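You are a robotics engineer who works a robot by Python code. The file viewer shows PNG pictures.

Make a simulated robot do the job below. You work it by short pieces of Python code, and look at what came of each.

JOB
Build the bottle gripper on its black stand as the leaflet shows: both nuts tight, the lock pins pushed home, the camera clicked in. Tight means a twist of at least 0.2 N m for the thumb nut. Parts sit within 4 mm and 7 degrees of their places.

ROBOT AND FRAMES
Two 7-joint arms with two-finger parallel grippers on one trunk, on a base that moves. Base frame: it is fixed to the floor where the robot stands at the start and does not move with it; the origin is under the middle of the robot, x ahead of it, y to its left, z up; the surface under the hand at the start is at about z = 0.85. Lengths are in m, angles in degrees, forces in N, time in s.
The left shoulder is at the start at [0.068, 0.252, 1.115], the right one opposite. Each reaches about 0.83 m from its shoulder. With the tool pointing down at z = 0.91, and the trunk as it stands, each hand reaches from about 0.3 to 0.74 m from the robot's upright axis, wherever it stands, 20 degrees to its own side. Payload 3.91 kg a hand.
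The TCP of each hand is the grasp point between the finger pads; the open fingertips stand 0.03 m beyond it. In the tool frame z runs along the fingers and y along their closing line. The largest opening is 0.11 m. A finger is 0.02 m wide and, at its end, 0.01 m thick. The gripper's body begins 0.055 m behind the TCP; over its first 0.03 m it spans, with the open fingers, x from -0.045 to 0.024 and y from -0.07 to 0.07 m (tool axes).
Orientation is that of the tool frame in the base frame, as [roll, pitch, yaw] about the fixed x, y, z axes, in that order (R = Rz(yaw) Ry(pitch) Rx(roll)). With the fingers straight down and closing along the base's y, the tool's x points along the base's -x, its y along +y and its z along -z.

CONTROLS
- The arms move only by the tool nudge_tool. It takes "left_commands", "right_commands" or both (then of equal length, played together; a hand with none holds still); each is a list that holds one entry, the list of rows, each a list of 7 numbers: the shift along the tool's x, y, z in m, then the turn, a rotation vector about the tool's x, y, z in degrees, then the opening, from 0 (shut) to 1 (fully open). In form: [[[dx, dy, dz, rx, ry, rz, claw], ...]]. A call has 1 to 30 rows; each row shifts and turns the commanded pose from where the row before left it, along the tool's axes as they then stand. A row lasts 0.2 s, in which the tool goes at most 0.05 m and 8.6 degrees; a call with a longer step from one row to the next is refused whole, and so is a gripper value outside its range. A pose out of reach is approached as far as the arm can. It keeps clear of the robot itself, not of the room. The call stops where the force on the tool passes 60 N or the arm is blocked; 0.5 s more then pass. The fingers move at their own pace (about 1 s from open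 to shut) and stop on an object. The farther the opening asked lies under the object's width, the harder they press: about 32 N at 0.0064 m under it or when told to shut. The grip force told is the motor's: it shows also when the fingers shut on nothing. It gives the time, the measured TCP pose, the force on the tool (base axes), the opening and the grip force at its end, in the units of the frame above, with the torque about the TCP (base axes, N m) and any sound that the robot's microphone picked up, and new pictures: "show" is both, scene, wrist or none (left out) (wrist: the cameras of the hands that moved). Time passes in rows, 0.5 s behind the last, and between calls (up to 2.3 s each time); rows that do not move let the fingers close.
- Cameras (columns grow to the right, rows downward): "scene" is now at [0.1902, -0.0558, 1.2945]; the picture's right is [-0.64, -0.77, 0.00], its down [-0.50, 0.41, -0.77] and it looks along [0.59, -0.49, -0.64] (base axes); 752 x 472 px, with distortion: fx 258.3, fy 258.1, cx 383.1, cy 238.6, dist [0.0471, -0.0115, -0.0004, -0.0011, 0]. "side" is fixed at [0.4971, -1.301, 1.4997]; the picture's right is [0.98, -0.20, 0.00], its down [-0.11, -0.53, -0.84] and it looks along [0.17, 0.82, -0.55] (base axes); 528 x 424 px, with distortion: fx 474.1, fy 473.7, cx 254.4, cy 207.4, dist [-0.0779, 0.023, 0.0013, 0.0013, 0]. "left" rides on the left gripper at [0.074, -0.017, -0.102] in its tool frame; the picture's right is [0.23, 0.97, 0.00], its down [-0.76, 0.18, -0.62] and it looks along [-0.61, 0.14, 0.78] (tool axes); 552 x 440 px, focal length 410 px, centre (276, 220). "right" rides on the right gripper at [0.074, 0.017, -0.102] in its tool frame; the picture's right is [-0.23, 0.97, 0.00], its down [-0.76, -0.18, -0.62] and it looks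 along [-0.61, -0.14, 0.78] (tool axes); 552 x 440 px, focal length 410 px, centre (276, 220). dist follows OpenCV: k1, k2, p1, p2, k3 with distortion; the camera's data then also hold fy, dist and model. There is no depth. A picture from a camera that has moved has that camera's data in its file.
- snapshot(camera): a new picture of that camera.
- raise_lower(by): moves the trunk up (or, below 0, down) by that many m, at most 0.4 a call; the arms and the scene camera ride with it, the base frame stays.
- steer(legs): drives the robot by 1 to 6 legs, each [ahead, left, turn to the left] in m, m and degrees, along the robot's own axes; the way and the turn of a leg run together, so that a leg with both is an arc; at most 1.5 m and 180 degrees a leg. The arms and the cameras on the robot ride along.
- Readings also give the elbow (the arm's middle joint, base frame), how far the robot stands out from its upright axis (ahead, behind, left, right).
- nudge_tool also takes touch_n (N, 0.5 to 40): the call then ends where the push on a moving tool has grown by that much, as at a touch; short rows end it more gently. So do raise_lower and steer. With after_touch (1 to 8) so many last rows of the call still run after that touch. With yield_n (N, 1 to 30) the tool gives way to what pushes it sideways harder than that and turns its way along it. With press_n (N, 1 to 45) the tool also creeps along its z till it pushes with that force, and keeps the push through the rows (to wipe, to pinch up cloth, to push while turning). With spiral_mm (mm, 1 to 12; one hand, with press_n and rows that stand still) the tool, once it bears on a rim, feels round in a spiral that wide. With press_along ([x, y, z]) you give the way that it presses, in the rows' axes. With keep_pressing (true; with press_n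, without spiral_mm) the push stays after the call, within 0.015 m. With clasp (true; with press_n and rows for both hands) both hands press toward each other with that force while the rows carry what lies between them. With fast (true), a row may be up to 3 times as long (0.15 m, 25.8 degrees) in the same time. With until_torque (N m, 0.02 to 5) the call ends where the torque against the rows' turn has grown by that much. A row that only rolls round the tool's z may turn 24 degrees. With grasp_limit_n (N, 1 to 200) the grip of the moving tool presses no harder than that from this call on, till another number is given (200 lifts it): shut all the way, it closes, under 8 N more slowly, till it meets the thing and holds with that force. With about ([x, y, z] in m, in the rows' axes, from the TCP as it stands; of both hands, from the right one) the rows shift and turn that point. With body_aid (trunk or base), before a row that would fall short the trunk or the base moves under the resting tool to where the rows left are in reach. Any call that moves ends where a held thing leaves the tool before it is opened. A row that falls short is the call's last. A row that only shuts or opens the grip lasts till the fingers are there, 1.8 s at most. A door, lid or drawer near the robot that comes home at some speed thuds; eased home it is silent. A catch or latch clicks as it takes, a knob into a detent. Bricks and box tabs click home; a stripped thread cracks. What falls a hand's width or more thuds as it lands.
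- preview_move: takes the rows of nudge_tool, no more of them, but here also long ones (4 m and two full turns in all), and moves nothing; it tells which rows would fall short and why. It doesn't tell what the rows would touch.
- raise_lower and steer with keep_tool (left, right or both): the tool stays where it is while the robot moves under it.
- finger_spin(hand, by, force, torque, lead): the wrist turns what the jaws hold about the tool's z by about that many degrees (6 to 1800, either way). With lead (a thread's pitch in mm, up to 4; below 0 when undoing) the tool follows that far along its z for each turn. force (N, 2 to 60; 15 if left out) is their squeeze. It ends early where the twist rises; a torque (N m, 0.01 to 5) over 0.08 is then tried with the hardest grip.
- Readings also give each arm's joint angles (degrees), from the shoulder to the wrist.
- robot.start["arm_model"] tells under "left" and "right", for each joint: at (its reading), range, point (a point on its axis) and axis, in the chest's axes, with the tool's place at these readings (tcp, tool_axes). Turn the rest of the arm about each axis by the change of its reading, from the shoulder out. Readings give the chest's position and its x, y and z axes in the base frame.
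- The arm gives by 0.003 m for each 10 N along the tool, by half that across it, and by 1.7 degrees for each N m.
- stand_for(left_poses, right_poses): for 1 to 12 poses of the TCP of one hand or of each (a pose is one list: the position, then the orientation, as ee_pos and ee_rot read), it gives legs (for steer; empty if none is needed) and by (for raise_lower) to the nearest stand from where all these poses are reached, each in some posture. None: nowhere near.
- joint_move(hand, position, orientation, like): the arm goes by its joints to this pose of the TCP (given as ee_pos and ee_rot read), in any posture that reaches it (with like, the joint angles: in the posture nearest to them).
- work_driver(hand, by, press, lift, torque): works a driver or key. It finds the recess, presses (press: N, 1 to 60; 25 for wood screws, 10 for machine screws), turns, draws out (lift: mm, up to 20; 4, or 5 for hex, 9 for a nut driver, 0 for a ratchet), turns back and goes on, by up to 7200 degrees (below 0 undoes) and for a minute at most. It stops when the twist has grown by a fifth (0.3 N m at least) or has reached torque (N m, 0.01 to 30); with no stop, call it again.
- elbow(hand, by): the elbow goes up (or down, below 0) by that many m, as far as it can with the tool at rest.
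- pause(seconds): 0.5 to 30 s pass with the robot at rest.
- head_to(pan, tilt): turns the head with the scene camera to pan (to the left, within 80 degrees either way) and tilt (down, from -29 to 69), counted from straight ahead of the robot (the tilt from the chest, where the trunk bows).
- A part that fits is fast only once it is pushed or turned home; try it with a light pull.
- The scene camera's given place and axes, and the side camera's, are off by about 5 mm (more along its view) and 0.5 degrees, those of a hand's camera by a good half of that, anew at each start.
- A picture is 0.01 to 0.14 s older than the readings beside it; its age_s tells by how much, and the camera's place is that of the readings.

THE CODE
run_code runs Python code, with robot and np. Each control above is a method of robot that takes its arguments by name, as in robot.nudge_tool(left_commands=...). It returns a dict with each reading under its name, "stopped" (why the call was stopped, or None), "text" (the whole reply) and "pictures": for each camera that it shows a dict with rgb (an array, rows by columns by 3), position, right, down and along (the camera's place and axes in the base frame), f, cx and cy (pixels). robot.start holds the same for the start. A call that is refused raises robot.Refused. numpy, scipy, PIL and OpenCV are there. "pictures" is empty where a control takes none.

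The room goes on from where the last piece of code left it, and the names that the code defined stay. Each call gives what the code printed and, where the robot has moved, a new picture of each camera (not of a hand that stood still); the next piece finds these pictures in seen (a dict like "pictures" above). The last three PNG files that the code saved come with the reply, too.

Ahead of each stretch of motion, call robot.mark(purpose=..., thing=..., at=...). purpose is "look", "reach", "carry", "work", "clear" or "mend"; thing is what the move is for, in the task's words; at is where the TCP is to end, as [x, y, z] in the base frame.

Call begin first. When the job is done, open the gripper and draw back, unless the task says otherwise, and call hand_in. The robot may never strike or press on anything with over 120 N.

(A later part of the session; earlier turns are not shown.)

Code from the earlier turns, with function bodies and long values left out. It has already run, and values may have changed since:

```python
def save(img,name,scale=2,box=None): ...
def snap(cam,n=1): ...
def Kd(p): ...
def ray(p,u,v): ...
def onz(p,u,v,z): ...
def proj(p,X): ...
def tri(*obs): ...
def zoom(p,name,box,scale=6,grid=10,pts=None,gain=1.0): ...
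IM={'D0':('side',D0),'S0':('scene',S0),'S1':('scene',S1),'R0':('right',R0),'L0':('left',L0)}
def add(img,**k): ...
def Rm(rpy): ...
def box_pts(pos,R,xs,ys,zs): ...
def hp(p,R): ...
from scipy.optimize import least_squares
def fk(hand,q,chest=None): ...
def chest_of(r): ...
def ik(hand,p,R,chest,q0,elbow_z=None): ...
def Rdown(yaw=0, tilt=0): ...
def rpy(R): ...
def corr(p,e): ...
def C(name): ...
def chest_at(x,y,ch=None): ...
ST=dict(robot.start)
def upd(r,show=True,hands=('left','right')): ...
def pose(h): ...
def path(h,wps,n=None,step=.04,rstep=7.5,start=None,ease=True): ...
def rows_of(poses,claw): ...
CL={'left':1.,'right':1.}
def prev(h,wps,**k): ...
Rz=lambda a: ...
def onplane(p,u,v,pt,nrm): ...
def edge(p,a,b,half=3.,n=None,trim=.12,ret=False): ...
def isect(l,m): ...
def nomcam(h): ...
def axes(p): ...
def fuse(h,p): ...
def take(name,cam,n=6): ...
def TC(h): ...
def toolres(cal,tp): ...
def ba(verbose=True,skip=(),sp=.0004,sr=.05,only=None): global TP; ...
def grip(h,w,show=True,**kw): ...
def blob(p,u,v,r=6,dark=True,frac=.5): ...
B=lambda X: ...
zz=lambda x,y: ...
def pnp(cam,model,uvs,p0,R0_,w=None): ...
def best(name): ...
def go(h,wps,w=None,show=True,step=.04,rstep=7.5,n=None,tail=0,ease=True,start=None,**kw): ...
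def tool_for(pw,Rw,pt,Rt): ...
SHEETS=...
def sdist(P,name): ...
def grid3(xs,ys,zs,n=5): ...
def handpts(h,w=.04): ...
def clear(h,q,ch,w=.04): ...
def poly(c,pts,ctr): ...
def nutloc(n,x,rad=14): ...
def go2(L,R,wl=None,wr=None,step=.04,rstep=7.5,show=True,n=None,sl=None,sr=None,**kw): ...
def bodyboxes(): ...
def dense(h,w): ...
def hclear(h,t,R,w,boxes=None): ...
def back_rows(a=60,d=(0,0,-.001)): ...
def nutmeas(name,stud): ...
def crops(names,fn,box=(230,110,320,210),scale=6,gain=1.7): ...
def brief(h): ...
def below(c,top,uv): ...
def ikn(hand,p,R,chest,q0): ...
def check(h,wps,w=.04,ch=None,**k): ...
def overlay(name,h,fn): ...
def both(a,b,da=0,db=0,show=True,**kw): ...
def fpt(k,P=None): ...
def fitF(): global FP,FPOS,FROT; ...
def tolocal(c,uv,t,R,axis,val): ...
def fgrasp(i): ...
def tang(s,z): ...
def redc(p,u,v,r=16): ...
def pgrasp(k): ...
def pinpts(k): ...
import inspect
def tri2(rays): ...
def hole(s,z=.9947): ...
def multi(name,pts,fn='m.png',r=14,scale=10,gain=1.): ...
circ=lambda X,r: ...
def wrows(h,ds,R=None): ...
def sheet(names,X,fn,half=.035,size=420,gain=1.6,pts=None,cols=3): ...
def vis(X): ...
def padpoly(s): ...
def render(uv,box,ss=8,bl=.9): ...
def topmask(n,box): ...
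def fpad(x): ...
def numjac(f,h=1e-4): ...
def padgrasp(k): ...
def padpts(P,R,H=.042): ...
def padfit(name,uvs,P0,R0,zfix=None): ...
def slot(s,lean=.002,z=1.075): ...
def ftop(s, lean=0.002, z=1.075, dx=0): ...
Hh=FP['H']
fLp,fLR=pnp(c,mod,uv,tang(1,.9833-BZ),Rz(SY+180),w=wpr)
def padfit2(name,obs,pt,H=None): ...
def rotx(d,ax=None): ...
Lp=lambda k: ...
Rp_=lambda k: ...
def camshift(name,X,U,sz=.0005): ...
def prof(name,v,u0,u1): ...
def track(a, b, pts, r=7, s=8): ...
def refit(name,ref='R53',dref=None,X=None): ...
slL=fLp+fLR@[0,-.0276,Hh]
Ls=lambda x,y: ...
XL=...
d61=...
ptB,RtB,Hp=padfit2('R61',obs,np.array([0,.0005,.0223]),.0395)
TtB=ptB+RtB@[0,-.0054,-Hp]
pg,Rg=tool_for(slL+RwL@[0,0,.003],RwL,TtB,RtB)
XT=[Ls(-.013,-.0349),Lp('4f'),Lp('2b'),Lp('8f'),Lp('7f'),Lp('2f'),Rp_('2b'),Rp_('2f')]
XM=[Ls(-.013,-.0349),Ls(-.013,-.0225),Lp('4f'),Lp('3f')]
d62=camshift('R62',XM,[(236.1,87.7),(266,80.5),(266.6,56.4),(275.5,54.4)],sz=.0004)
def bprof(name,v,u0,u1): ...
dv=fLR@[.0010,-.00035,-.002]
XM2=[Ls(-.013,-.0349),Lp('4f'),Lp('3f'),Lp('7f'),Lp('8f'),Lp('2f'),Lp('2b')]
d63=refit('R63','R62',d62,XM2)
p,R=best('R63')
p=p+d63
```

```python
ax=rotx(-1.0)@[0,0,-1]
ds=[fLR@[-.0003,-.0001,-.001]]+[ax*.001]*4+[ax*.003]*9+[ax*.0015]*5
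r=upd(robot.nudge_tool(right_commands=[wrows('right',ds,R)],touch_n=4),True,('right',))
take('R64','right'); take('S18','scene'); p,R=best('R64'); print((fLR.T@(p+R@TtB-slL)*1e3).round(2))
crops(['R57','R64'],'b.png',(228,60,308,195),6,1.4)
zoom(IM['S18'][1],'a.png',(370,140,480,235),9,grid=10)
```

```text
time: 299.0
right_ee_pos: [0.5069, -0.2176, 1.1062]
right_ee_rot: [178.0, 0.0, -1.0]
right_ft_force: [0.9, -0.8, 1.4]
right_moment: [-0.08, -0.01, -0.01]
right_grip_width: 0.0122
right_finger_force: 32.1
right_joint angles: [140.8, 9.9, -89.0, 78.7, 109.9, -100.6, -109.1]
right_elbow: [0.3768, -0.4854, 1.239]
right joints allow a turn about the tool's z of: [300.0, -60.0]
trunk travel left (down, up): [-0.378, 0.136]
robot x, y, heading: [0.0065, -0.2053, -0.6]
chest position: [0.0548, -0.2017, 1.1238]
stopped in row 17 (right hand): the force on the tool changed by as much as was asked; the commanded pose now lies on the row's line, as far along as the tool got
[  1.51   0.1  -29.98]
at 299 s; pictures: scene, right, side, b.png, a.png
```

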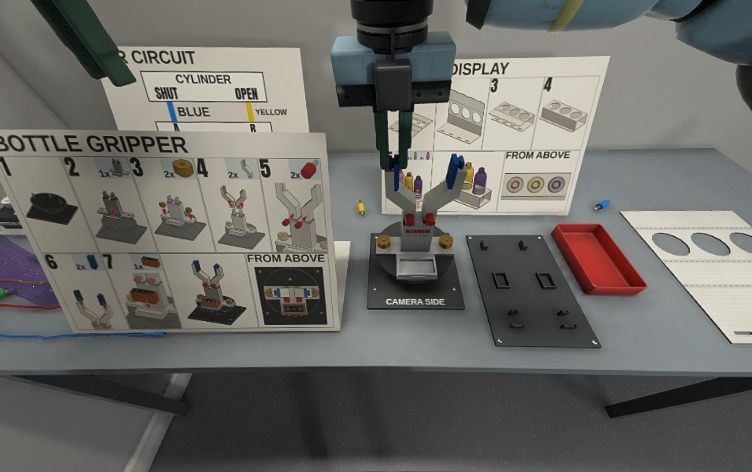

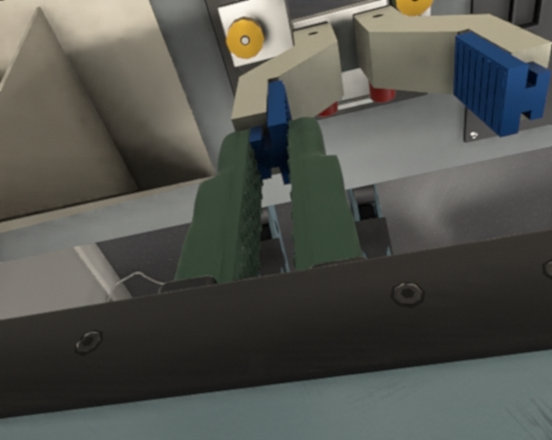

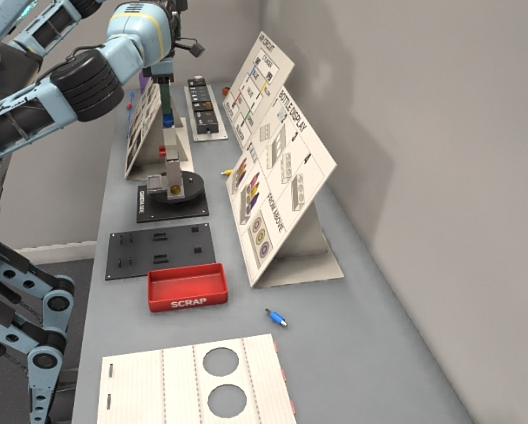

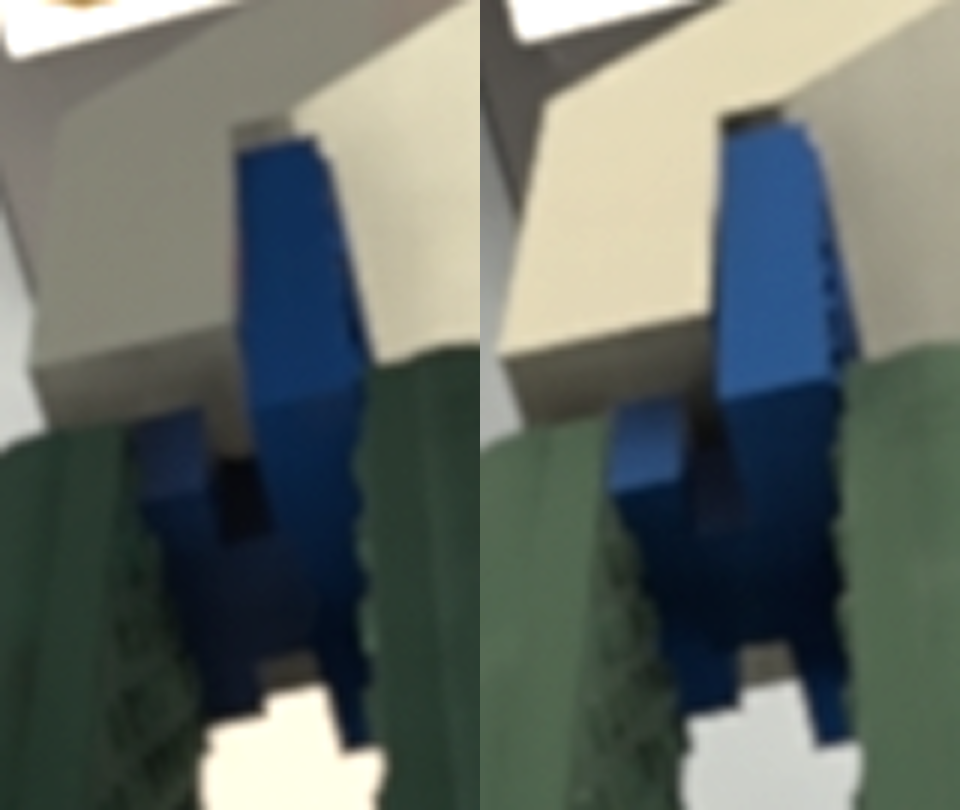

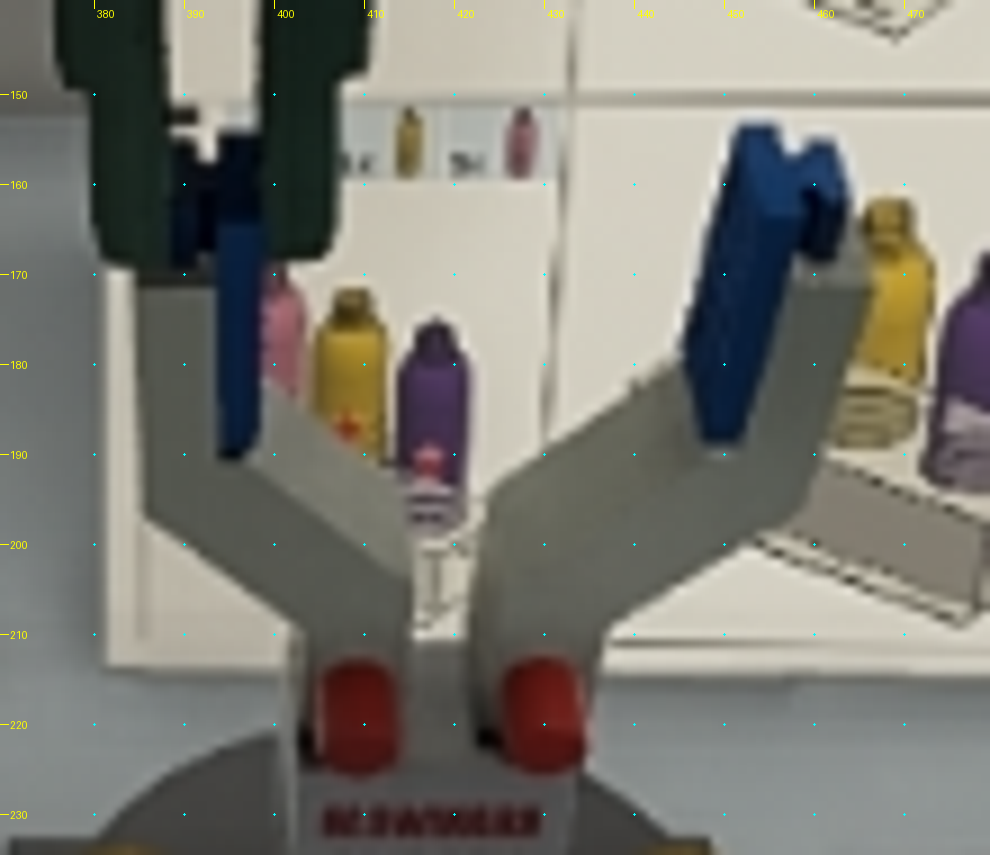

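```python
robot.mark(purpose='clear',thing='blue pad',at=(p+[0,0,.09]).round(4).tolist())
grip('right',.028,False); brief('right')
take('R65','right'); take('S19','scene'); c=C('R65')
zoom(IM['R65'][1],'b.png',(440,5,552,145),7.5,gain=1.3,grid=10)
zoom(IM['R65'][1],'c.png',(222,60,312,195),7.5,gain=1.5,grid=10)
zoom(IM['S19'][1],'a.png',(370,140,480,235),9,grid=10)
```

```text
299.5 [0.5062, -0.2152, 1.108] [178.0, 0.0, -1.0] F [0.2, -0.1, -0.3] M [0.0, 0.01, 0.02] 0.0285 0.1 None []
at 300 s; pictures: scene, right, side, b.png, c.png, a.png
```

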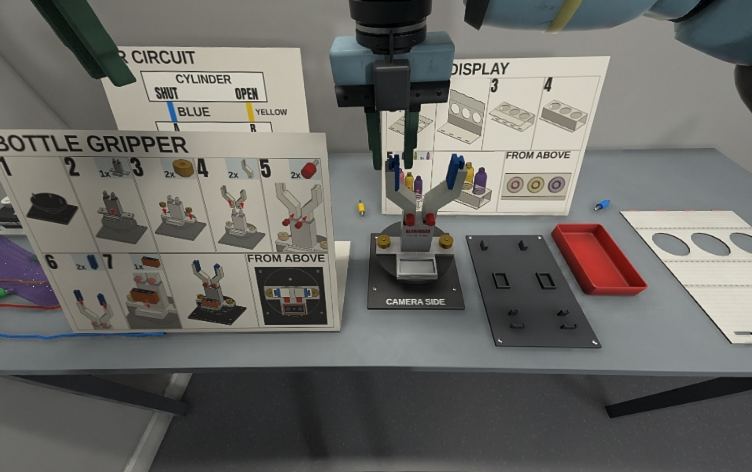

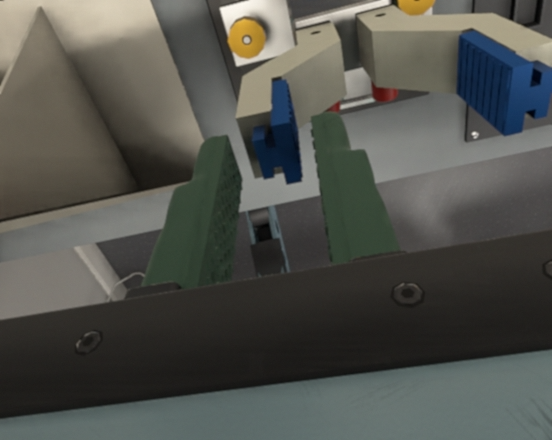

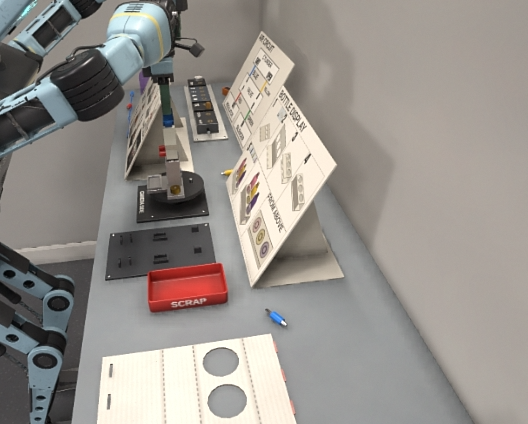

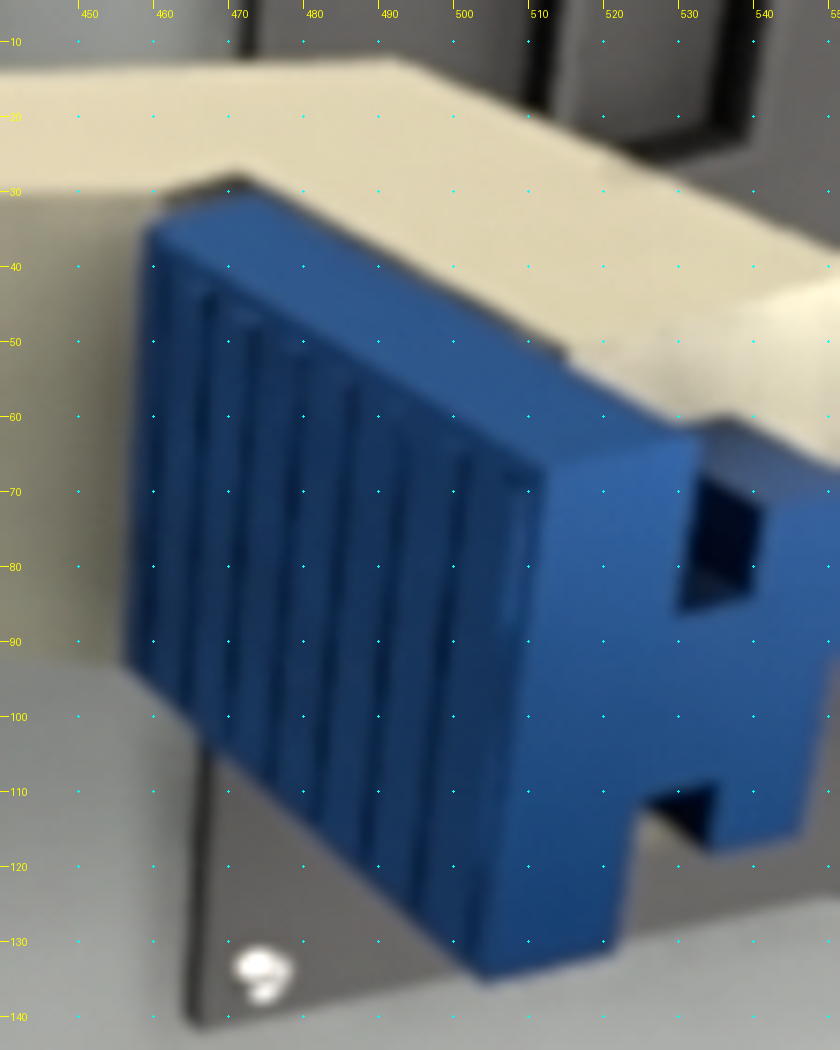

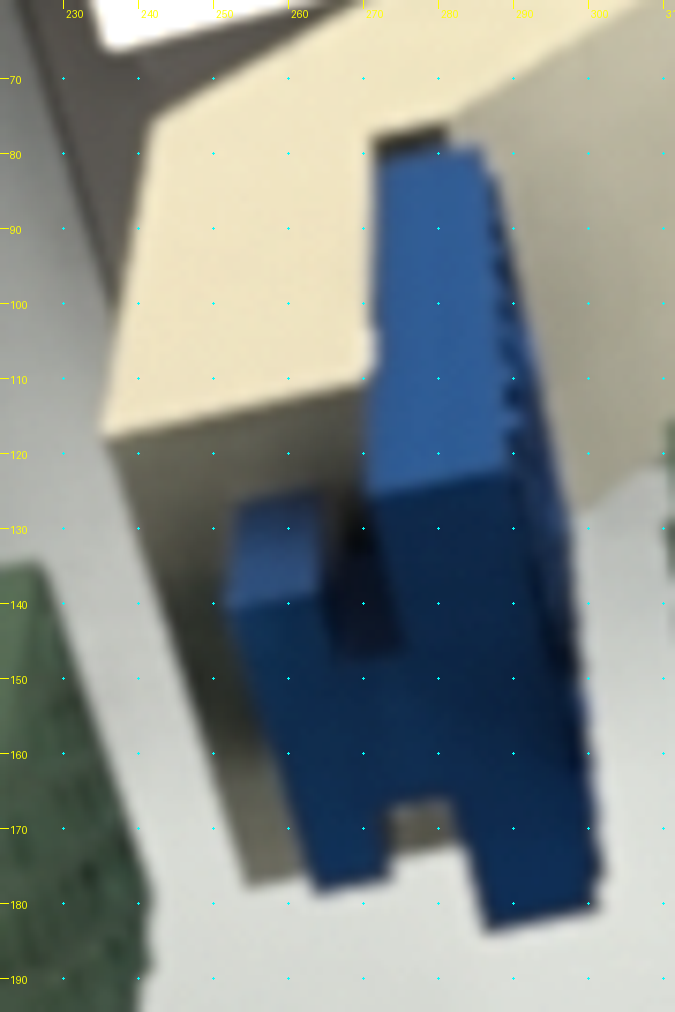

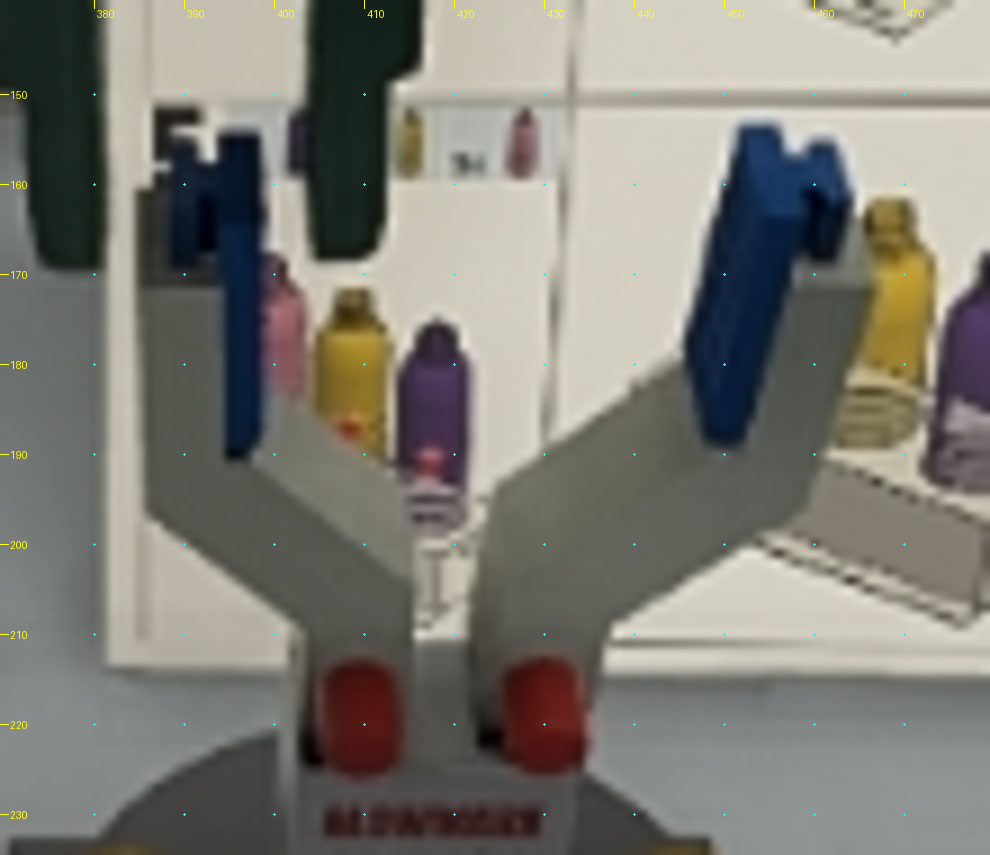

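```python
cc=C('R58')
zoom(IM['R58'][1],'a.png',(440,15,552,130),9,gain=1.35,grid=10,pts=None)
print(vis([.76,.505,.865]))
for n in IM:
    if IM[n][0] in('scene','side'):
        c=C(n); X=np.array([.76,.505,.865])
        if (X-c['position'])@np.array(c['along'])>0: print(n,proj(c,X).round(0),end=' ')
zoom(IM['S19'][1],'b.png',(60,245,330,335),4.5,grid=50)
```

```text
[]
D0 [[228.  90.]] S0 [[-136.  425.]] S1 [[278. 251.]] S2 [[-51. 232.]] S3 [[-51. 232.]] D1 [[228.  90.]] S4 [[-52. 232.]] S5 [[ 56. 181.]] S6 [[ 55. 181.]] D2 [[228.  90.]] S7 [[ 57. 182.]] S8 [[ 58. 182.]] S9 [[ 56. 182.]] D3 [[228.  90.]] S10 [[ 56. 182.]] D4 [[228.  90.]] S11 [[ 56. 182.]] D5 [[228.  90.]] S12 [[ 57. 182.]] D6 [[228.  90.]] D7 [[228.  90.]] S13 [[ 56. 181.]] D8 [[228.  90.]] S14 [[ 56. 182.]] D9 [[228.  90.]] S15 [[ 56. 181.]] S16 [[ 56. 181.]] D10 [[228.  90.]] S17 [[ 97. 181.]] D11 [[228.  90.]] D12 [[228.  90.]] S18 [[ 97. 181.]] S19 [[ 97. 181.]]
at 300 s; pictures: a.png, b.png
```

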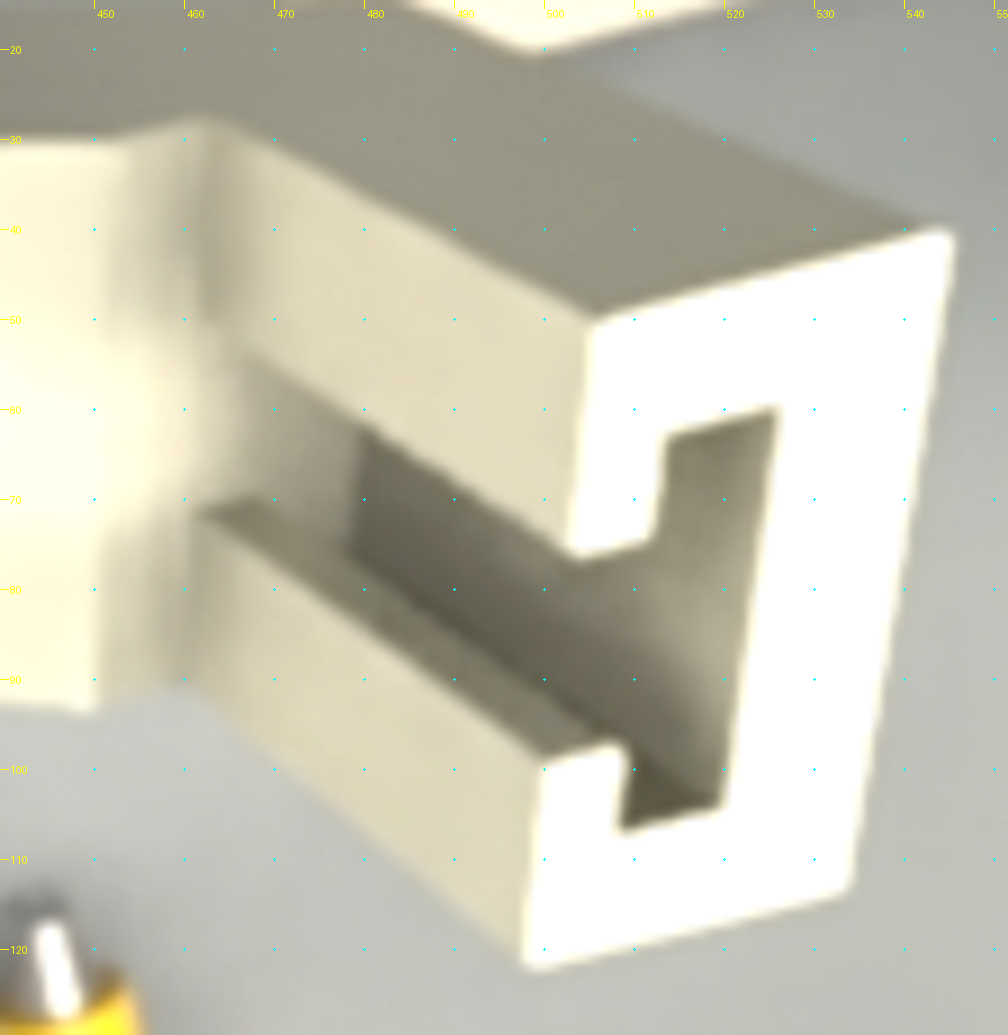

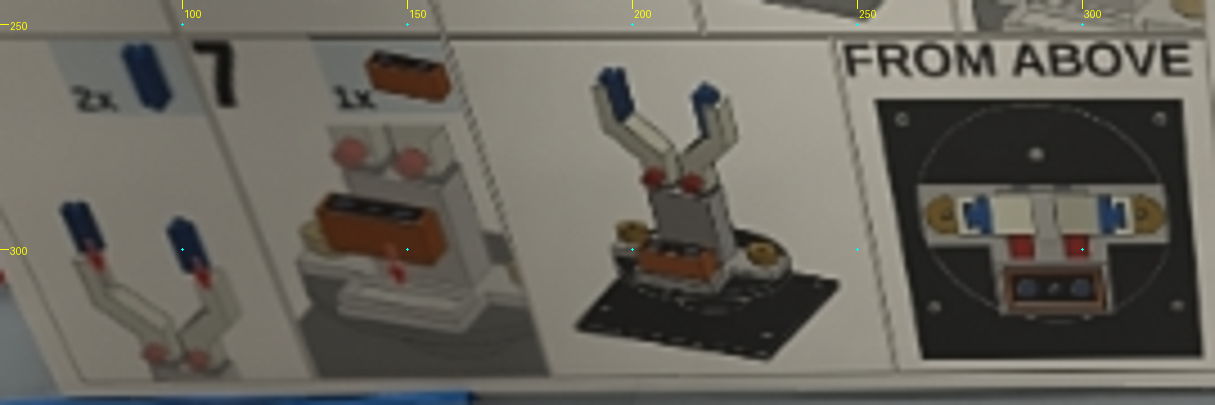

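```python
zoom(IM['S1'][1],'a.png',(0,0,752,472),1.6,grid=50)
take('D13','side',12)
sheet(['S1','D13'],[.76,.505,.865],'b.png',half=.07,size=560,cols=2,gain=1.5)
print(C('S1')['position'],C('S1')['along'])
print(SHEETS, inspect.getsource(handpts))
```

```text
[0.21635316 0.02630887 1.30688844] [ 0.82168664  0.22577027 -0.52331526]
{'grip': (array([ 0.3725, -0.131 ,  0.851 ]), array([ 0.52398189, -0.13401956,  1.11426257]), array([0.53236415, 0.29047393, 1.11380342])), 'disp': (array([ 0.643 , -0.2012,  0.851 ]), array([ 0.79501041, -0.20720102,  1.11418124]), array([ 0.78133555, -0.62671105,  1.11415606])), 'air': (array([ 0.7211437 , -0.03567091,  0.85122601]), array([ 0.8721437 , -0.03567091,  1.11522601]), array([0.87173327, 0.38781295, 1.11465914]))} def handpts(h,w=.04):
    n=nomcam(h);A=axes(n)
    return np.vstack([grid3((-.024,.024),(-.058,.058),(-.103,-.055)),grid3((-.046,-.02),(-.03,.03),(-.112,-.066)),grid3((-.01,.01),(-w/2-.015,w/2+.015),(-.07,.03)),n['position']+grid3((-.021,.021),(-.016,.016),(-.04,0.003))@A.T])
at 300 s; pictures: a.png, b.png
```

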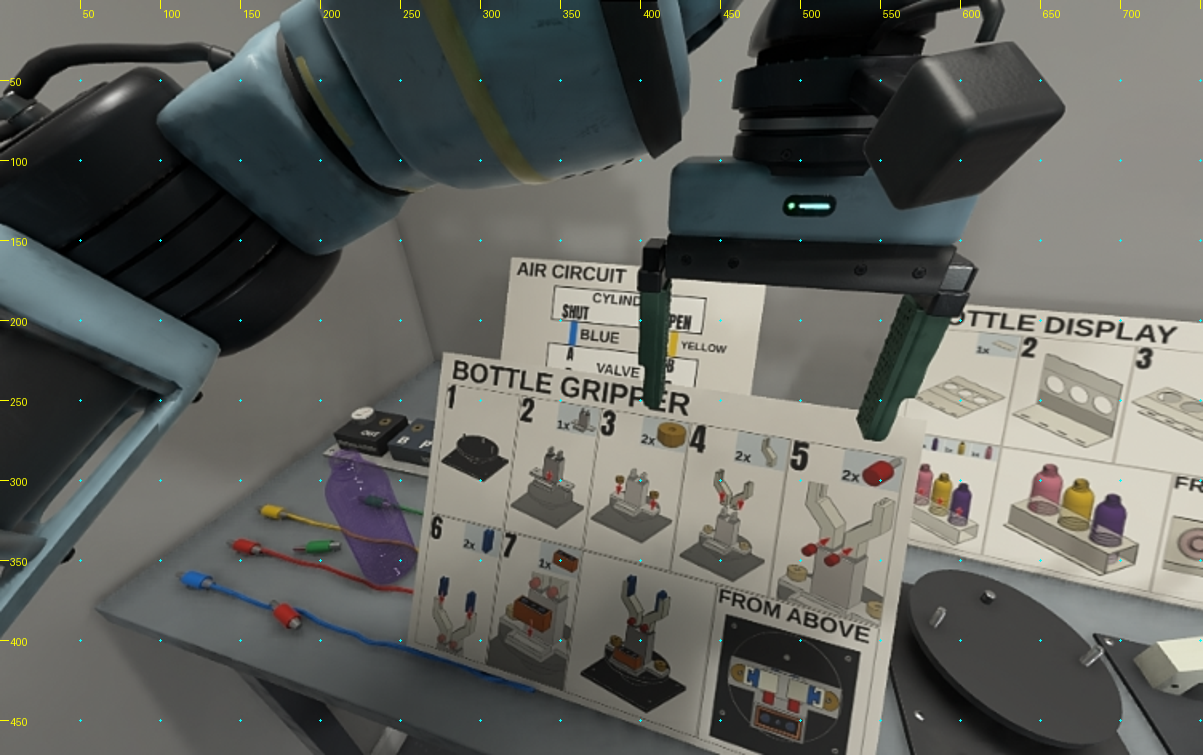

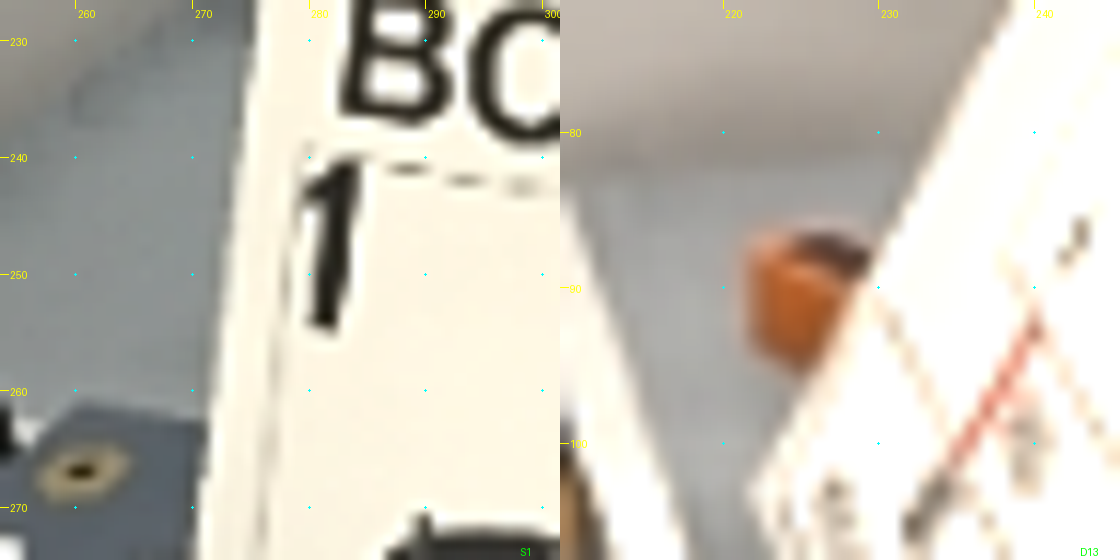

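```python
chN=chest_of(ST); print(chN[0], ST['left_joint angles'], pose('left')[0])
def chs(dx,dy): return (chN[0]+[dx,dy,0],chN[1])
q0=np.array(ST['left_joint angles'],float)
def test(ch,poses,w=.08):
    q=q0.copy()
    for p_,R_ in poses:
        q,e,pts=ikn('left',np.array(p_),R_,ch,q); cl=clear('left',q,ch,w)
        S,E,W=pts[1],pts[3],pts[5]; arm=np.vstack([np.linspace(S,E,15),np.linspace(E,W,15)])
        print(np.round(p_,3),q,e,'elbow',E.round(3),'bottle',np.linalg.norm(arm-[.456,.372,1.03],axis=1).min().round(3),min((v,k) for k,v in cl.items()))
for dx,dy in[(.075,.225),(.09,.20),(.10,.25)]:
    print(dx,dy)
    test(chs(dx,dy),[([.60,.41,1.18],Rdown(30,5)),([.72,.48,1.0],Rdown(30,16)),([.755,.502,.887],Rdown(30,16)),([.775,.52,.887],Rdown(55,16)),([.775,.52,.887],Rdown(0,16))])
for dx,dy in[(0,0),(0,-.05),(.03,0),(0,.04)]:
    print(dx,dy)
    test(chs(dx,dy),[([.50,0,1.19],Rdown(0,8)),([.44,-.22,1.16],Rdown(-1,16)),([.435,-.258,1.03],Rdown(-1,16)),([.452,-.258,.945],Rdown(-1,16))])
```

```text
[ 0.0548 -0.2016  1.1238] [156.9, 40.2, -105.1, 74.1, 115.2, -107.5, 4.2] [0.5495 0.0995 1.1933]
0.075 0.225
[0.6  0.41 1.18] [ 147.5   54.   -87.6   82.6   99.9 -115.    61. ] 0.0 elbow [0.344 0.525 1.221] bottle 0.246 ((0.117, 'grip'), 'hand')
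[0.72 0.48 1.  ] [124.7  52.7 -87.5  70.1  79.1 -87.3  47.5] 0.0 elbow [0.376 0.52  1.139] bottle 0.177 ((0.057, 'air'), 'hand')
[0.755 0.502 0.887] [113.   46.3 -87.5  54.6  77.4 -74.   40.6] 0.0 elbow [0.402 0.493 1.09 ] bottle 0.13 ((0.047, 'air'), 'hand')
[0.775 0.52  0.887] [113.7  35.3 -87.5  33.6  74.9 -77.1  55.7] 0.0 elbow [0.439 0.441 1.09 ] bottle 0.092 ((0.036, 'air'), 'hand')
[0.775 0.52  0.887] [113.4  41.9 -87.5  38.1  89.3 -70.3  -3.4] 0.0 elbow [0.418 0.473 1.091] bottle 0.121 ((0.074, 'air'), 'hand')
0.09 0.2
[0.6  0.41 1.18] [ 150.4   57.8  -90.5   84.3  100.5 -115.    58.6] 0.0 elbow [0.34  0.514 1.22 ] bottle 0.24 ((0.118, 'grip'), 'hand')
[0.72 0.48 1.  ] [124.9  56.6 -87.5  72.   79.4 -87.1  45.6] 0.0 elbow [0.374 0.509 1.138] bottle 0.171 ((0.057, 'air'), 'hand')
[0.755 0.502 0.887] [112.8  50.2 -87.5  56.9  77.9 -73.6  39. ] 0.0 elbow [0.402 0.485 1.091] bottle 0.125 ((0.047, 'air'), 'hand')
[0.775 0.52  0.887] [113.5  40.1 -87.5  38.1  75.1 -77.   55.4] 0.0 elbow [0.439 0.439 1.09 ] bottle 0.09 ((0.036, 'air'), 'hand')
[0.775 0.52  0.887] [113.2  45.7 -87.5  40.5  90.  -70.2  -5. ] 0.0 elbow [0.42  0.465 1.091] bottle 0.114 ((0.074, 'air'), 'hand')
0.1 0.25
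[0.6  0.41 1.18] [ 148.9   55.4  -87.6   90.3  103.6 -114.9   68.1] 0.0 elbow [0.361 0.555 1.223] bottle 0.239 ((0.118, 'grip'), 'hand')
[0.72 0.48 1.  ] [124.9  55.9 -87.5  80.5  79.1 -88.9  54.6] 0.0 elbow [0.387 0.557 1.138] bottle 0.196 ((0.057, 'air'), 'hand')
[0.755 0.502 0.887] [112.5  51.1 -87.5  67.8  75.2 -75.7  49.2] 0.0 elbow [0.408 0.538 1.09 ] bottle 0.163 ((0.047, 'air'), 'hand')
[0.775 0.52  0.887] [113.1  43.4 -87.5  53.5  72.8 -80.1  67.4] 0.0 elbow [0.438 0.504 1.09 ] bottle 0.133 ((0.036, 'air'), 'hand')
[0.775 0.52  0.887] [112.8  49.5 -87.5  56.6  85.6 -70.4   8.2] 0.0 elbow [0.415 0.531 1.091] bottle 0.158 ((0.075, 'air'), 'hand')
0 0
[0.5  0.   1.19] [ 150.5   39.2  -87.6   94.   110.1 -105.8   58.5] 0.0 elbow [0.311 0.235 1.261] bottle 0.305 ((0.049, 'grip'), 'hand')
[ 0.44 -0.22  1.16] [152.5  11.5 -87.5  96.4 108.  -93.8  85.5] 0.0 elbow [0.351 0.084 1.3  ] bottle 0.407 ((0.073, 'grip'), 'hand')
[ 0.435 -0.258  1.03 ] [133.8   5.8 -87.6 102.9  89.6 -92.4  96.7] 0.0 elbow [0.397 0.051 1.202] bottle 0.369 ((0.071, 'grip'), 'hand')
[ 0.452 -0.258  0.945] [118.6   5.9 -87.5 102.6  74.4 -94.   95.4] 0.0 elbow [0.409 0.051 1.115] bottle 0.335 ((0.031, 'grip'), 'elbow')
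0 -0.05
[0.5  0.   1.19] [ 150.5   45.5  -87.6   94.7  108.8 -107.6   53. ] 0.0 elbow [0.293 0.214 1.249] bottle 0.316 ((0.049, 'grip'), 'hand')
[ 0.44 -0.22  1.16] [152.5  19.9 -87.5 103.2 108.3 -94.2  83.9] 0.0 elbow [0.343 0.083 1.295] bottle 0.408 ((0.073, 'grip'), 'hand')
[ 0.435 -0.258  1.03 ] [133.8  14.4 -87.5 110.8  90.  -92.3  96. ] 0.0 elbow [0.393 0.051 1.202] bottle 0.369 ((0.071, 'grip'), 'hand')
[ 0.452 -0.258  0.945] [118.6  14.5 -87.5 110.5  74.8 -93.8  94.7] 0.0 elbow [0.405 0.051 1.115] bottle 0.336 ((0.035, 'grip'), 'elbow')
0.03 0
[0.5  0.   1.19] [ 152.5   41.8  -87.6  100.4  113.  -105.4   62.7] 0.0 elbow [0.329 0.248 1.264] bottle 0.294 ((0.049, 'grip'), 'hand')
[ 0.44 -0.22  1.16] [155.1  12.  -87.5 101.3 110.9 -92.4  89.8] 0.0 elbow [0.372 0.088 1.312] bottle 0.404 ((0.073, 'grip'), 'hand')
[ 0.435 -0.258  1.03 ] [135.3   5.4 -87.6 107.8  91.3 -92.1 102.1] 0.0 elbow [0.425 0.049 1.211] bottle 0.371 ((0.069, 'grip'), 'elbow')
[ 0.452 -0.258  0.945] [118.6   5.4 -87.6 107.8  74.9 -95.5 100.8] 0.0 elbow [0.439 0.049 1.115] bottle 0.335 ((0.005, 'grip'), 'elbow')
0 0.04
[0.5  0.   1.19] [ 150.4   33.8  -87.6   92.4  110.8 -104.4   62.3] 0.0 elbow [0.325 0.248 1.27 ] bottle 0.3 ((0.048, 'grip'), 'hand')
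[ 0.44 -0.22  1.16] [152.4   4.6 -87.5  89.9 107.7 -93.7  85.8] 0.0 elbow [0.352 0.085 1.301] bottle 0.402 ((0.073, 'grip'), 'hand')
[ 0.435 -0.258  1.03 ] [133.7  -1.  -87.6  95.7  89.3 -92.4  96.2] 0.0 elbow [0.395 0.051 1.202] bottle 0.368 ((0.07, 'grip'), 'hand')
[ 0.452 -0.258  0.945] [118.5  -1.  -87.6  95.3  74.1 -94.   95. ] 0.0 elbow [0.407 0.051 1.115] bottle 0.335 ((0.033, 'grip'), 'elbow')
at 300 s; pictures: none, as the robot has not moved
```

```python
p,R=best('R65')
wr=[(p+[0,.0005,.022],R),(p+[0,-.01,.055],Rdown(172)),(np.array([.495,-.36,1.175]),Rdown(132,3)),(np.array([.48,-.51,1.17]),Rdown(90,5))]
wl=[(np.array([.51,.17,1.18]),Rdown(30,10))]
rr=rows_of(path('right',wr,start=(p,R),rstep=8.2,step=.045),CL['right'])
CL['left']=.085/.11
ll=rows_of(path('left',wl,n=len(rr)-2),CL['left']); ll=[[0]*6+[.034/.11]]*2+ll
pv=robot.preview_move(left_commands=[ll],right_commands=[rr])['text']; print(len(rr),pv)
check('left',wl,.085)
if 'every row' in pv:
    robot.mark(purpose='clear',thing='blue pad',at=[.48,-.51,1.17])
    r=both(ll,rr,show=False); brief('left'); brief('right'); print(ST['left_elbow'],ST['right_elbow'],ST['left_joint angles'])
    if r['stopped'] is None and pose('left')[0][2]>1.17 and pose('right')[0][2]>1.16 and ST['left_elbow'][1]+.24<.58:
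        robot.mark(purpose='reach',thing='camera',at=[.755,.502,.887])
        r=upd(robot.steer(legs=[[.0975,.241,0]]),True)
        take('L12','left'); take('S20','scene'); take('R66','right')
        sheet(['L12','S20'],[.76,.505,.865],'b.png',half=.07,size=560,cols=2,gain=1.3)
```

```text
13 every row is in reach
[ 148.9   56.2  -87.5   91.5   98.8 -112.9   66.4] 0 [0.258 0.308 1.221] {'upper': (0.205, 'grip', (0.547, 0.104, 1.193)), 'elbow': (0.183, 'grip', (0.547, 0.104, 1.193)), 'fore': (0.175, 'grip', (0.547, 0.104, 1.193)), 'bulge': (0.156, 'grip', (0.543, 0.112, 1.191)), 'wrist': (0.152, 'grip', (0.51, 0.17, 1.18)), 'hand': (0.035, 'grip', (0.51, 0.17, 1.18))}
302.5 [0.5093, 0.1713, 1.1794] [-179.9, 9.9, -149.7] F [0.7, 0.8, 0.6] M [-0.02, 0.01, 0.04] 0.0855 0.0 None []
302.5 [0.4803, -0.5114, 1.1707] [179.6, 5.0, -90.5] F [0.2, -0.5, 0.7] M [0.01, 0.05, 0.02] 0.0285 0.1 None []
[0.2378, 0.3048, 1.2487] [0.2556, -0.7039, 1.2406] [160.4, 55.8, -104.1, 91.6, 104.6, -105.8, 65.2]
time: 305.3
left_ee_pos: [0.6107, 0.4011, 1.1796]
left_ee_rot: [-179.9, 10.0, -150.0]
left_ft_force: [-0.3, -0.5, 0.2]
left_moment: [-0.01, -0.01, 0.0]
left_grip_width: 0.0855
left_finger_force: 0.1
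left_joint angles: [160.4, 55.7, -104.1, 91.5, 104.7, -105.9, 65.0]
left_elbow: [0.3432, 0.5402, 1.2481]
right_ee_pos: [0.5799, -0.2795, 1.1697]
right_ee_rot: [179.5, 5.0, -90.5]
right_ft_force: [-0.5, 0.3, -0.3]
right_moment: [-0.02, -0.01, 0.02]
right_grip_width: 0.0285
right_finger_force: 0.0
right_joint angles: [153.5, 52.2, -95.7, 92.8, 117.2, -107.4, -45.3]
right_elbow: [0.3563, -0.4662, 1.2404]
trunk travel left (down, up): [-0.378, 0.136]
robot x, y, heading: [0.1059, 0.033, -0.8]
chest position: [0.1549, 0.0298, 1.124]
at 305 s; pictures: scene, right, left, side, b.png
```

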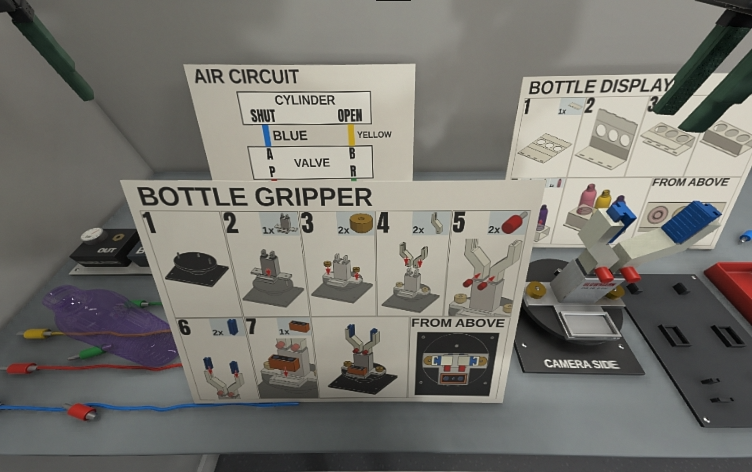

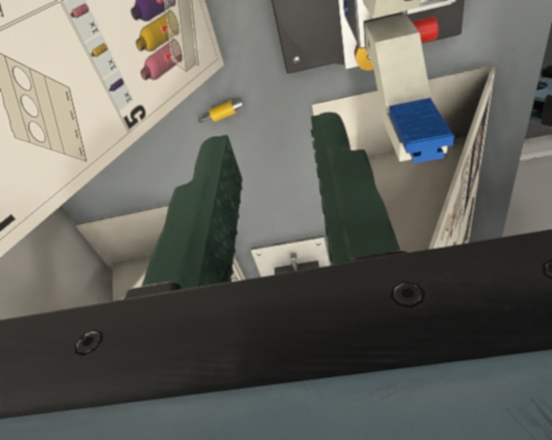

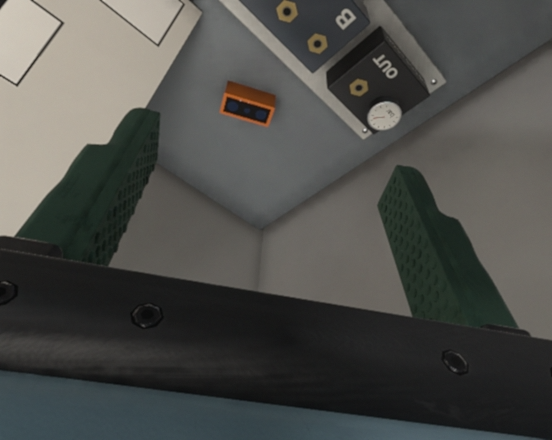

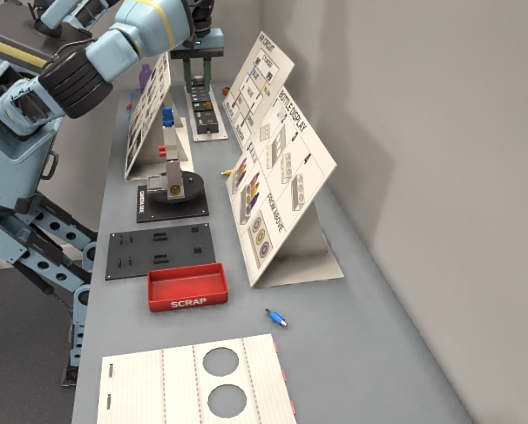

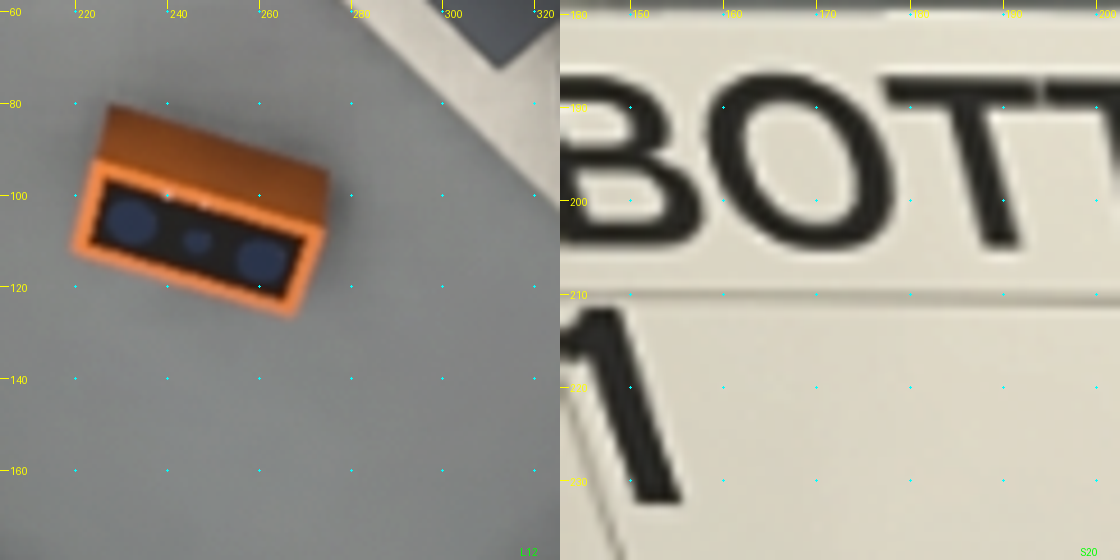

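```python
def boxpts(P,R,d):
    W,L,H=d  # origin: middle of the bottom; x across, y along
    return np.array([P+R@[sx*W/2,sy*L/2,z] for z in(H,0) for sx,sy in((-1,-1),(-1,1),(1,1),(1,-1))])
BO={'L12':{0:(223.7,92.2),1:(274.7,107),2:(267.3,127),3:(218.8,112.3),4:(227.3,80),5:(275.7,94.3)}}
def boxfit(BO,x0,sz=.0007):
    ns=list(BO)
    def f(x):
        e=[[(x[2]-.851)/sz]]
        for j,n in enumerate(ns):
            dd=x[7+3*j:10+3*j];q=boxpts(x[:3]-dd,Rz(x[3]*1e3),x[4:7]);idx=list(BO[n])
            e+=[(proj(C(n),q[idx])-np.array([BO[n][i] for i in idx])).ravel()/.4,dd/.0005]
        return np.concatenate(e)
    s=least_squares(f,np.r_[x0[:7],np.zeros(3*len(ns))],x_scale=1e-3);print((s.fun*.4).round(1));return s.x
xb=boxfit(BO,np.array([.76,.505,.851,.033,.028,.058,.026])); print(xb.round(4))
c=C('L12'); print('manifold corner',onz(c,364,139,.856),onz(c,445,81,.856),'gauge',onz(c,384,115,.90),'OUT top',onz(c,327,87,.89),'wall corner',onz(c,262,229,.851))
yw=xb[3]*1e3; TILT=16; Rc=Rdown(yw,TILT)
def camgrasp(xb): return xb[:3]+[0,0,.0115]+Rz(xb[3]*1e3)@[.002,0,0]-Rdown(xb[3]*1e3,TILT)@[0,0,.03]
g=camgrasp(xb); print(g)
w1=[(g-Rc[:,2]*.12,Rc),(g-Rc[:,2]*.035,Rc)]
prev('left',w1+[(g,Rc)]); check('left',w1+[(g,Rc)],.085)
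print((g+handpts('left',.085)@Rc.T).min(0),(g+Rc@nomcam('left')['position']))
```

```text
[ 0.   0.2 -0.2 -0.2  0.2  0.2 -0.3  0.1  0.4 -0.3 -0.3 -0.1  0.2  0.
 -0.  -0. ]
[ 0.7598  0.4782  0.851   0.0259  0.027   0.0565  0.0257  0.     -0.
 -0.    ]
manifold corner [0.70084286 0.61345366 0.856     ] [0.59320439 0.61313408 0.856     ] gauge [0.65051487 0.57442893 0.9       ] OUT top [0.67429743 0.51384395 0.89      ] wall corner [0.92066912 0.64322422 0.851     ]
[0.75417755 0.4754972  0.89133785]
10 every row is in reach
[112.8  51.7 -87.5  69.6  75.9 -75.5  46.3] 0 [0.407 0.522 1.093] {'upper': (0.176, 'grip', (0.754, 0.475, 0.891)), 'elbow': (0.178, 'grip', (0.754, 0.475, 0.891)), 'fore': (0.091, 'air', (0.754, 0.475, 0.891)), 'bulge': (0.124, 'grip', (0.735, 0.466, 0.969)), 'wrist': (0.057, 'air', (0.754, 0.475, 0.891)), 'hand': (0.027, 'air', (0.735, 0.466, 0.969))}
[0.62645061 0.37475117 0.85974363] [0.67261027 0.41669758 0.96872856]
at 305 s; pictures: scene, side
```

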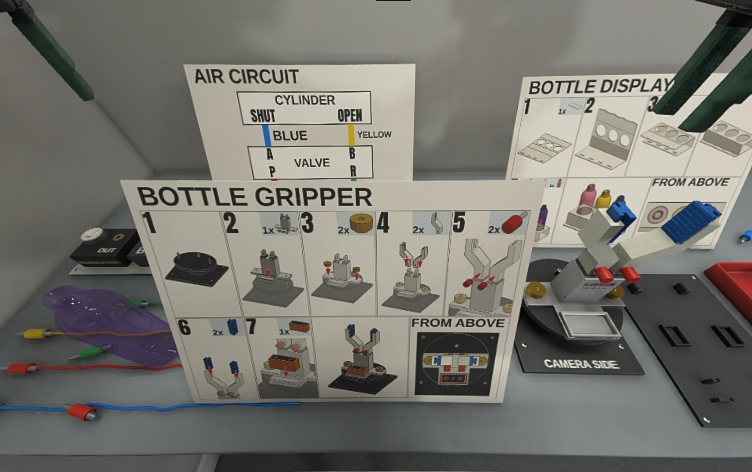

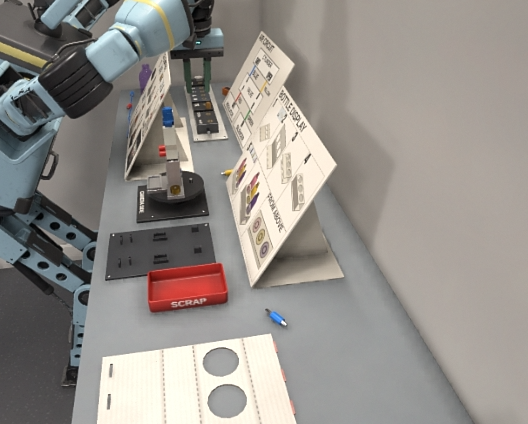

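```python
q=np.array(ST['left_joint angles'],float);ch=chest_of(ST)
print(fk('left',q,ch)[2][3])
for p_,R_ in path('left',w1+[(g,Rc)]):
    q,e,pts=ikn('left',p_,R_,ch,q); print(p_.round(3),pts[3].round(3),pts[5].round(3))
print(vis([.458,-.2584,.91]))
zoom(IM['R39'][1],'a.png',(150,0,325,125),6.5,grid=10,gain=1.0)
zoom(IM['R48'][1],'b.png',(205,0,380,115),6.5,grid=10,gain=1.0)
```

```text
[0.34106263 0.5381452  1.25016334]
[0.611 0.401 1.18 ] [0.359 0.54  1.221] [0.582 0.385 1.367]
[0.624 0.408 1.167] [0.362 0.54  1.214] [0.594 0.391 1.353]
[0.649 0.421 1.139] [0.368 0.54  1.201] [0.615 0.403 1.325]
[0.671 0.434 1.109] [0.374 0.54  1.187] [0.635 0.414 1.294]
[0.692 0.444 1.077] [0.38  0.54  1.172] [0.652 0.424 1.262]
[0.709 0.453 1.043] [0.385 0.538 1.157] [0.666 0.432 1.227]
[0.724 0.461 1.007] [0.389 0.537 1.142] [0.677 0.438 1.19 ]
[0.735 0.466 0.969] [0.394 0.534 1.126] [0.688 0.443 1.152]
[0.744 0.471 0.931] [0.399 0.53  1.11 ] [0.697 0.448 1.114]
[0.751 0.474 0.905] [0.404 0.525 1.099] [0.704 0.451 1.087]
[0.754 0.475 0.891] [0.407 0.522 1.093] [0.707 0.453 1.074]
[('R0', 483, 151, 0.37, True), ('L8', 34, 142, 0.43, False), ('R16', 454, 14, 0.14, True), ('R17', 470, 22, 0.13, False), ('R24', 189, 26, 0.25, True), ('R25', 180, 31, 0.24, False), ('R26', 173, 43, 0.22, False), ('R27', 172, 45, 0.22, False), ('R39', 237, 51, 0.21, True), ('R42', 220, 2, 0.19, False), ('R48', 296, 39, 0.2, True), ('R61', 322, 61, 0.35, False), ('R62', 328, 69, 0.33, False), ('R63', 329, 70, 0.33, False), ('R64', 334, 83, 0.31, False), ('R65', 336, 82, 0.31, False)]
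at 305 s; pictures: a.png, b.png
```

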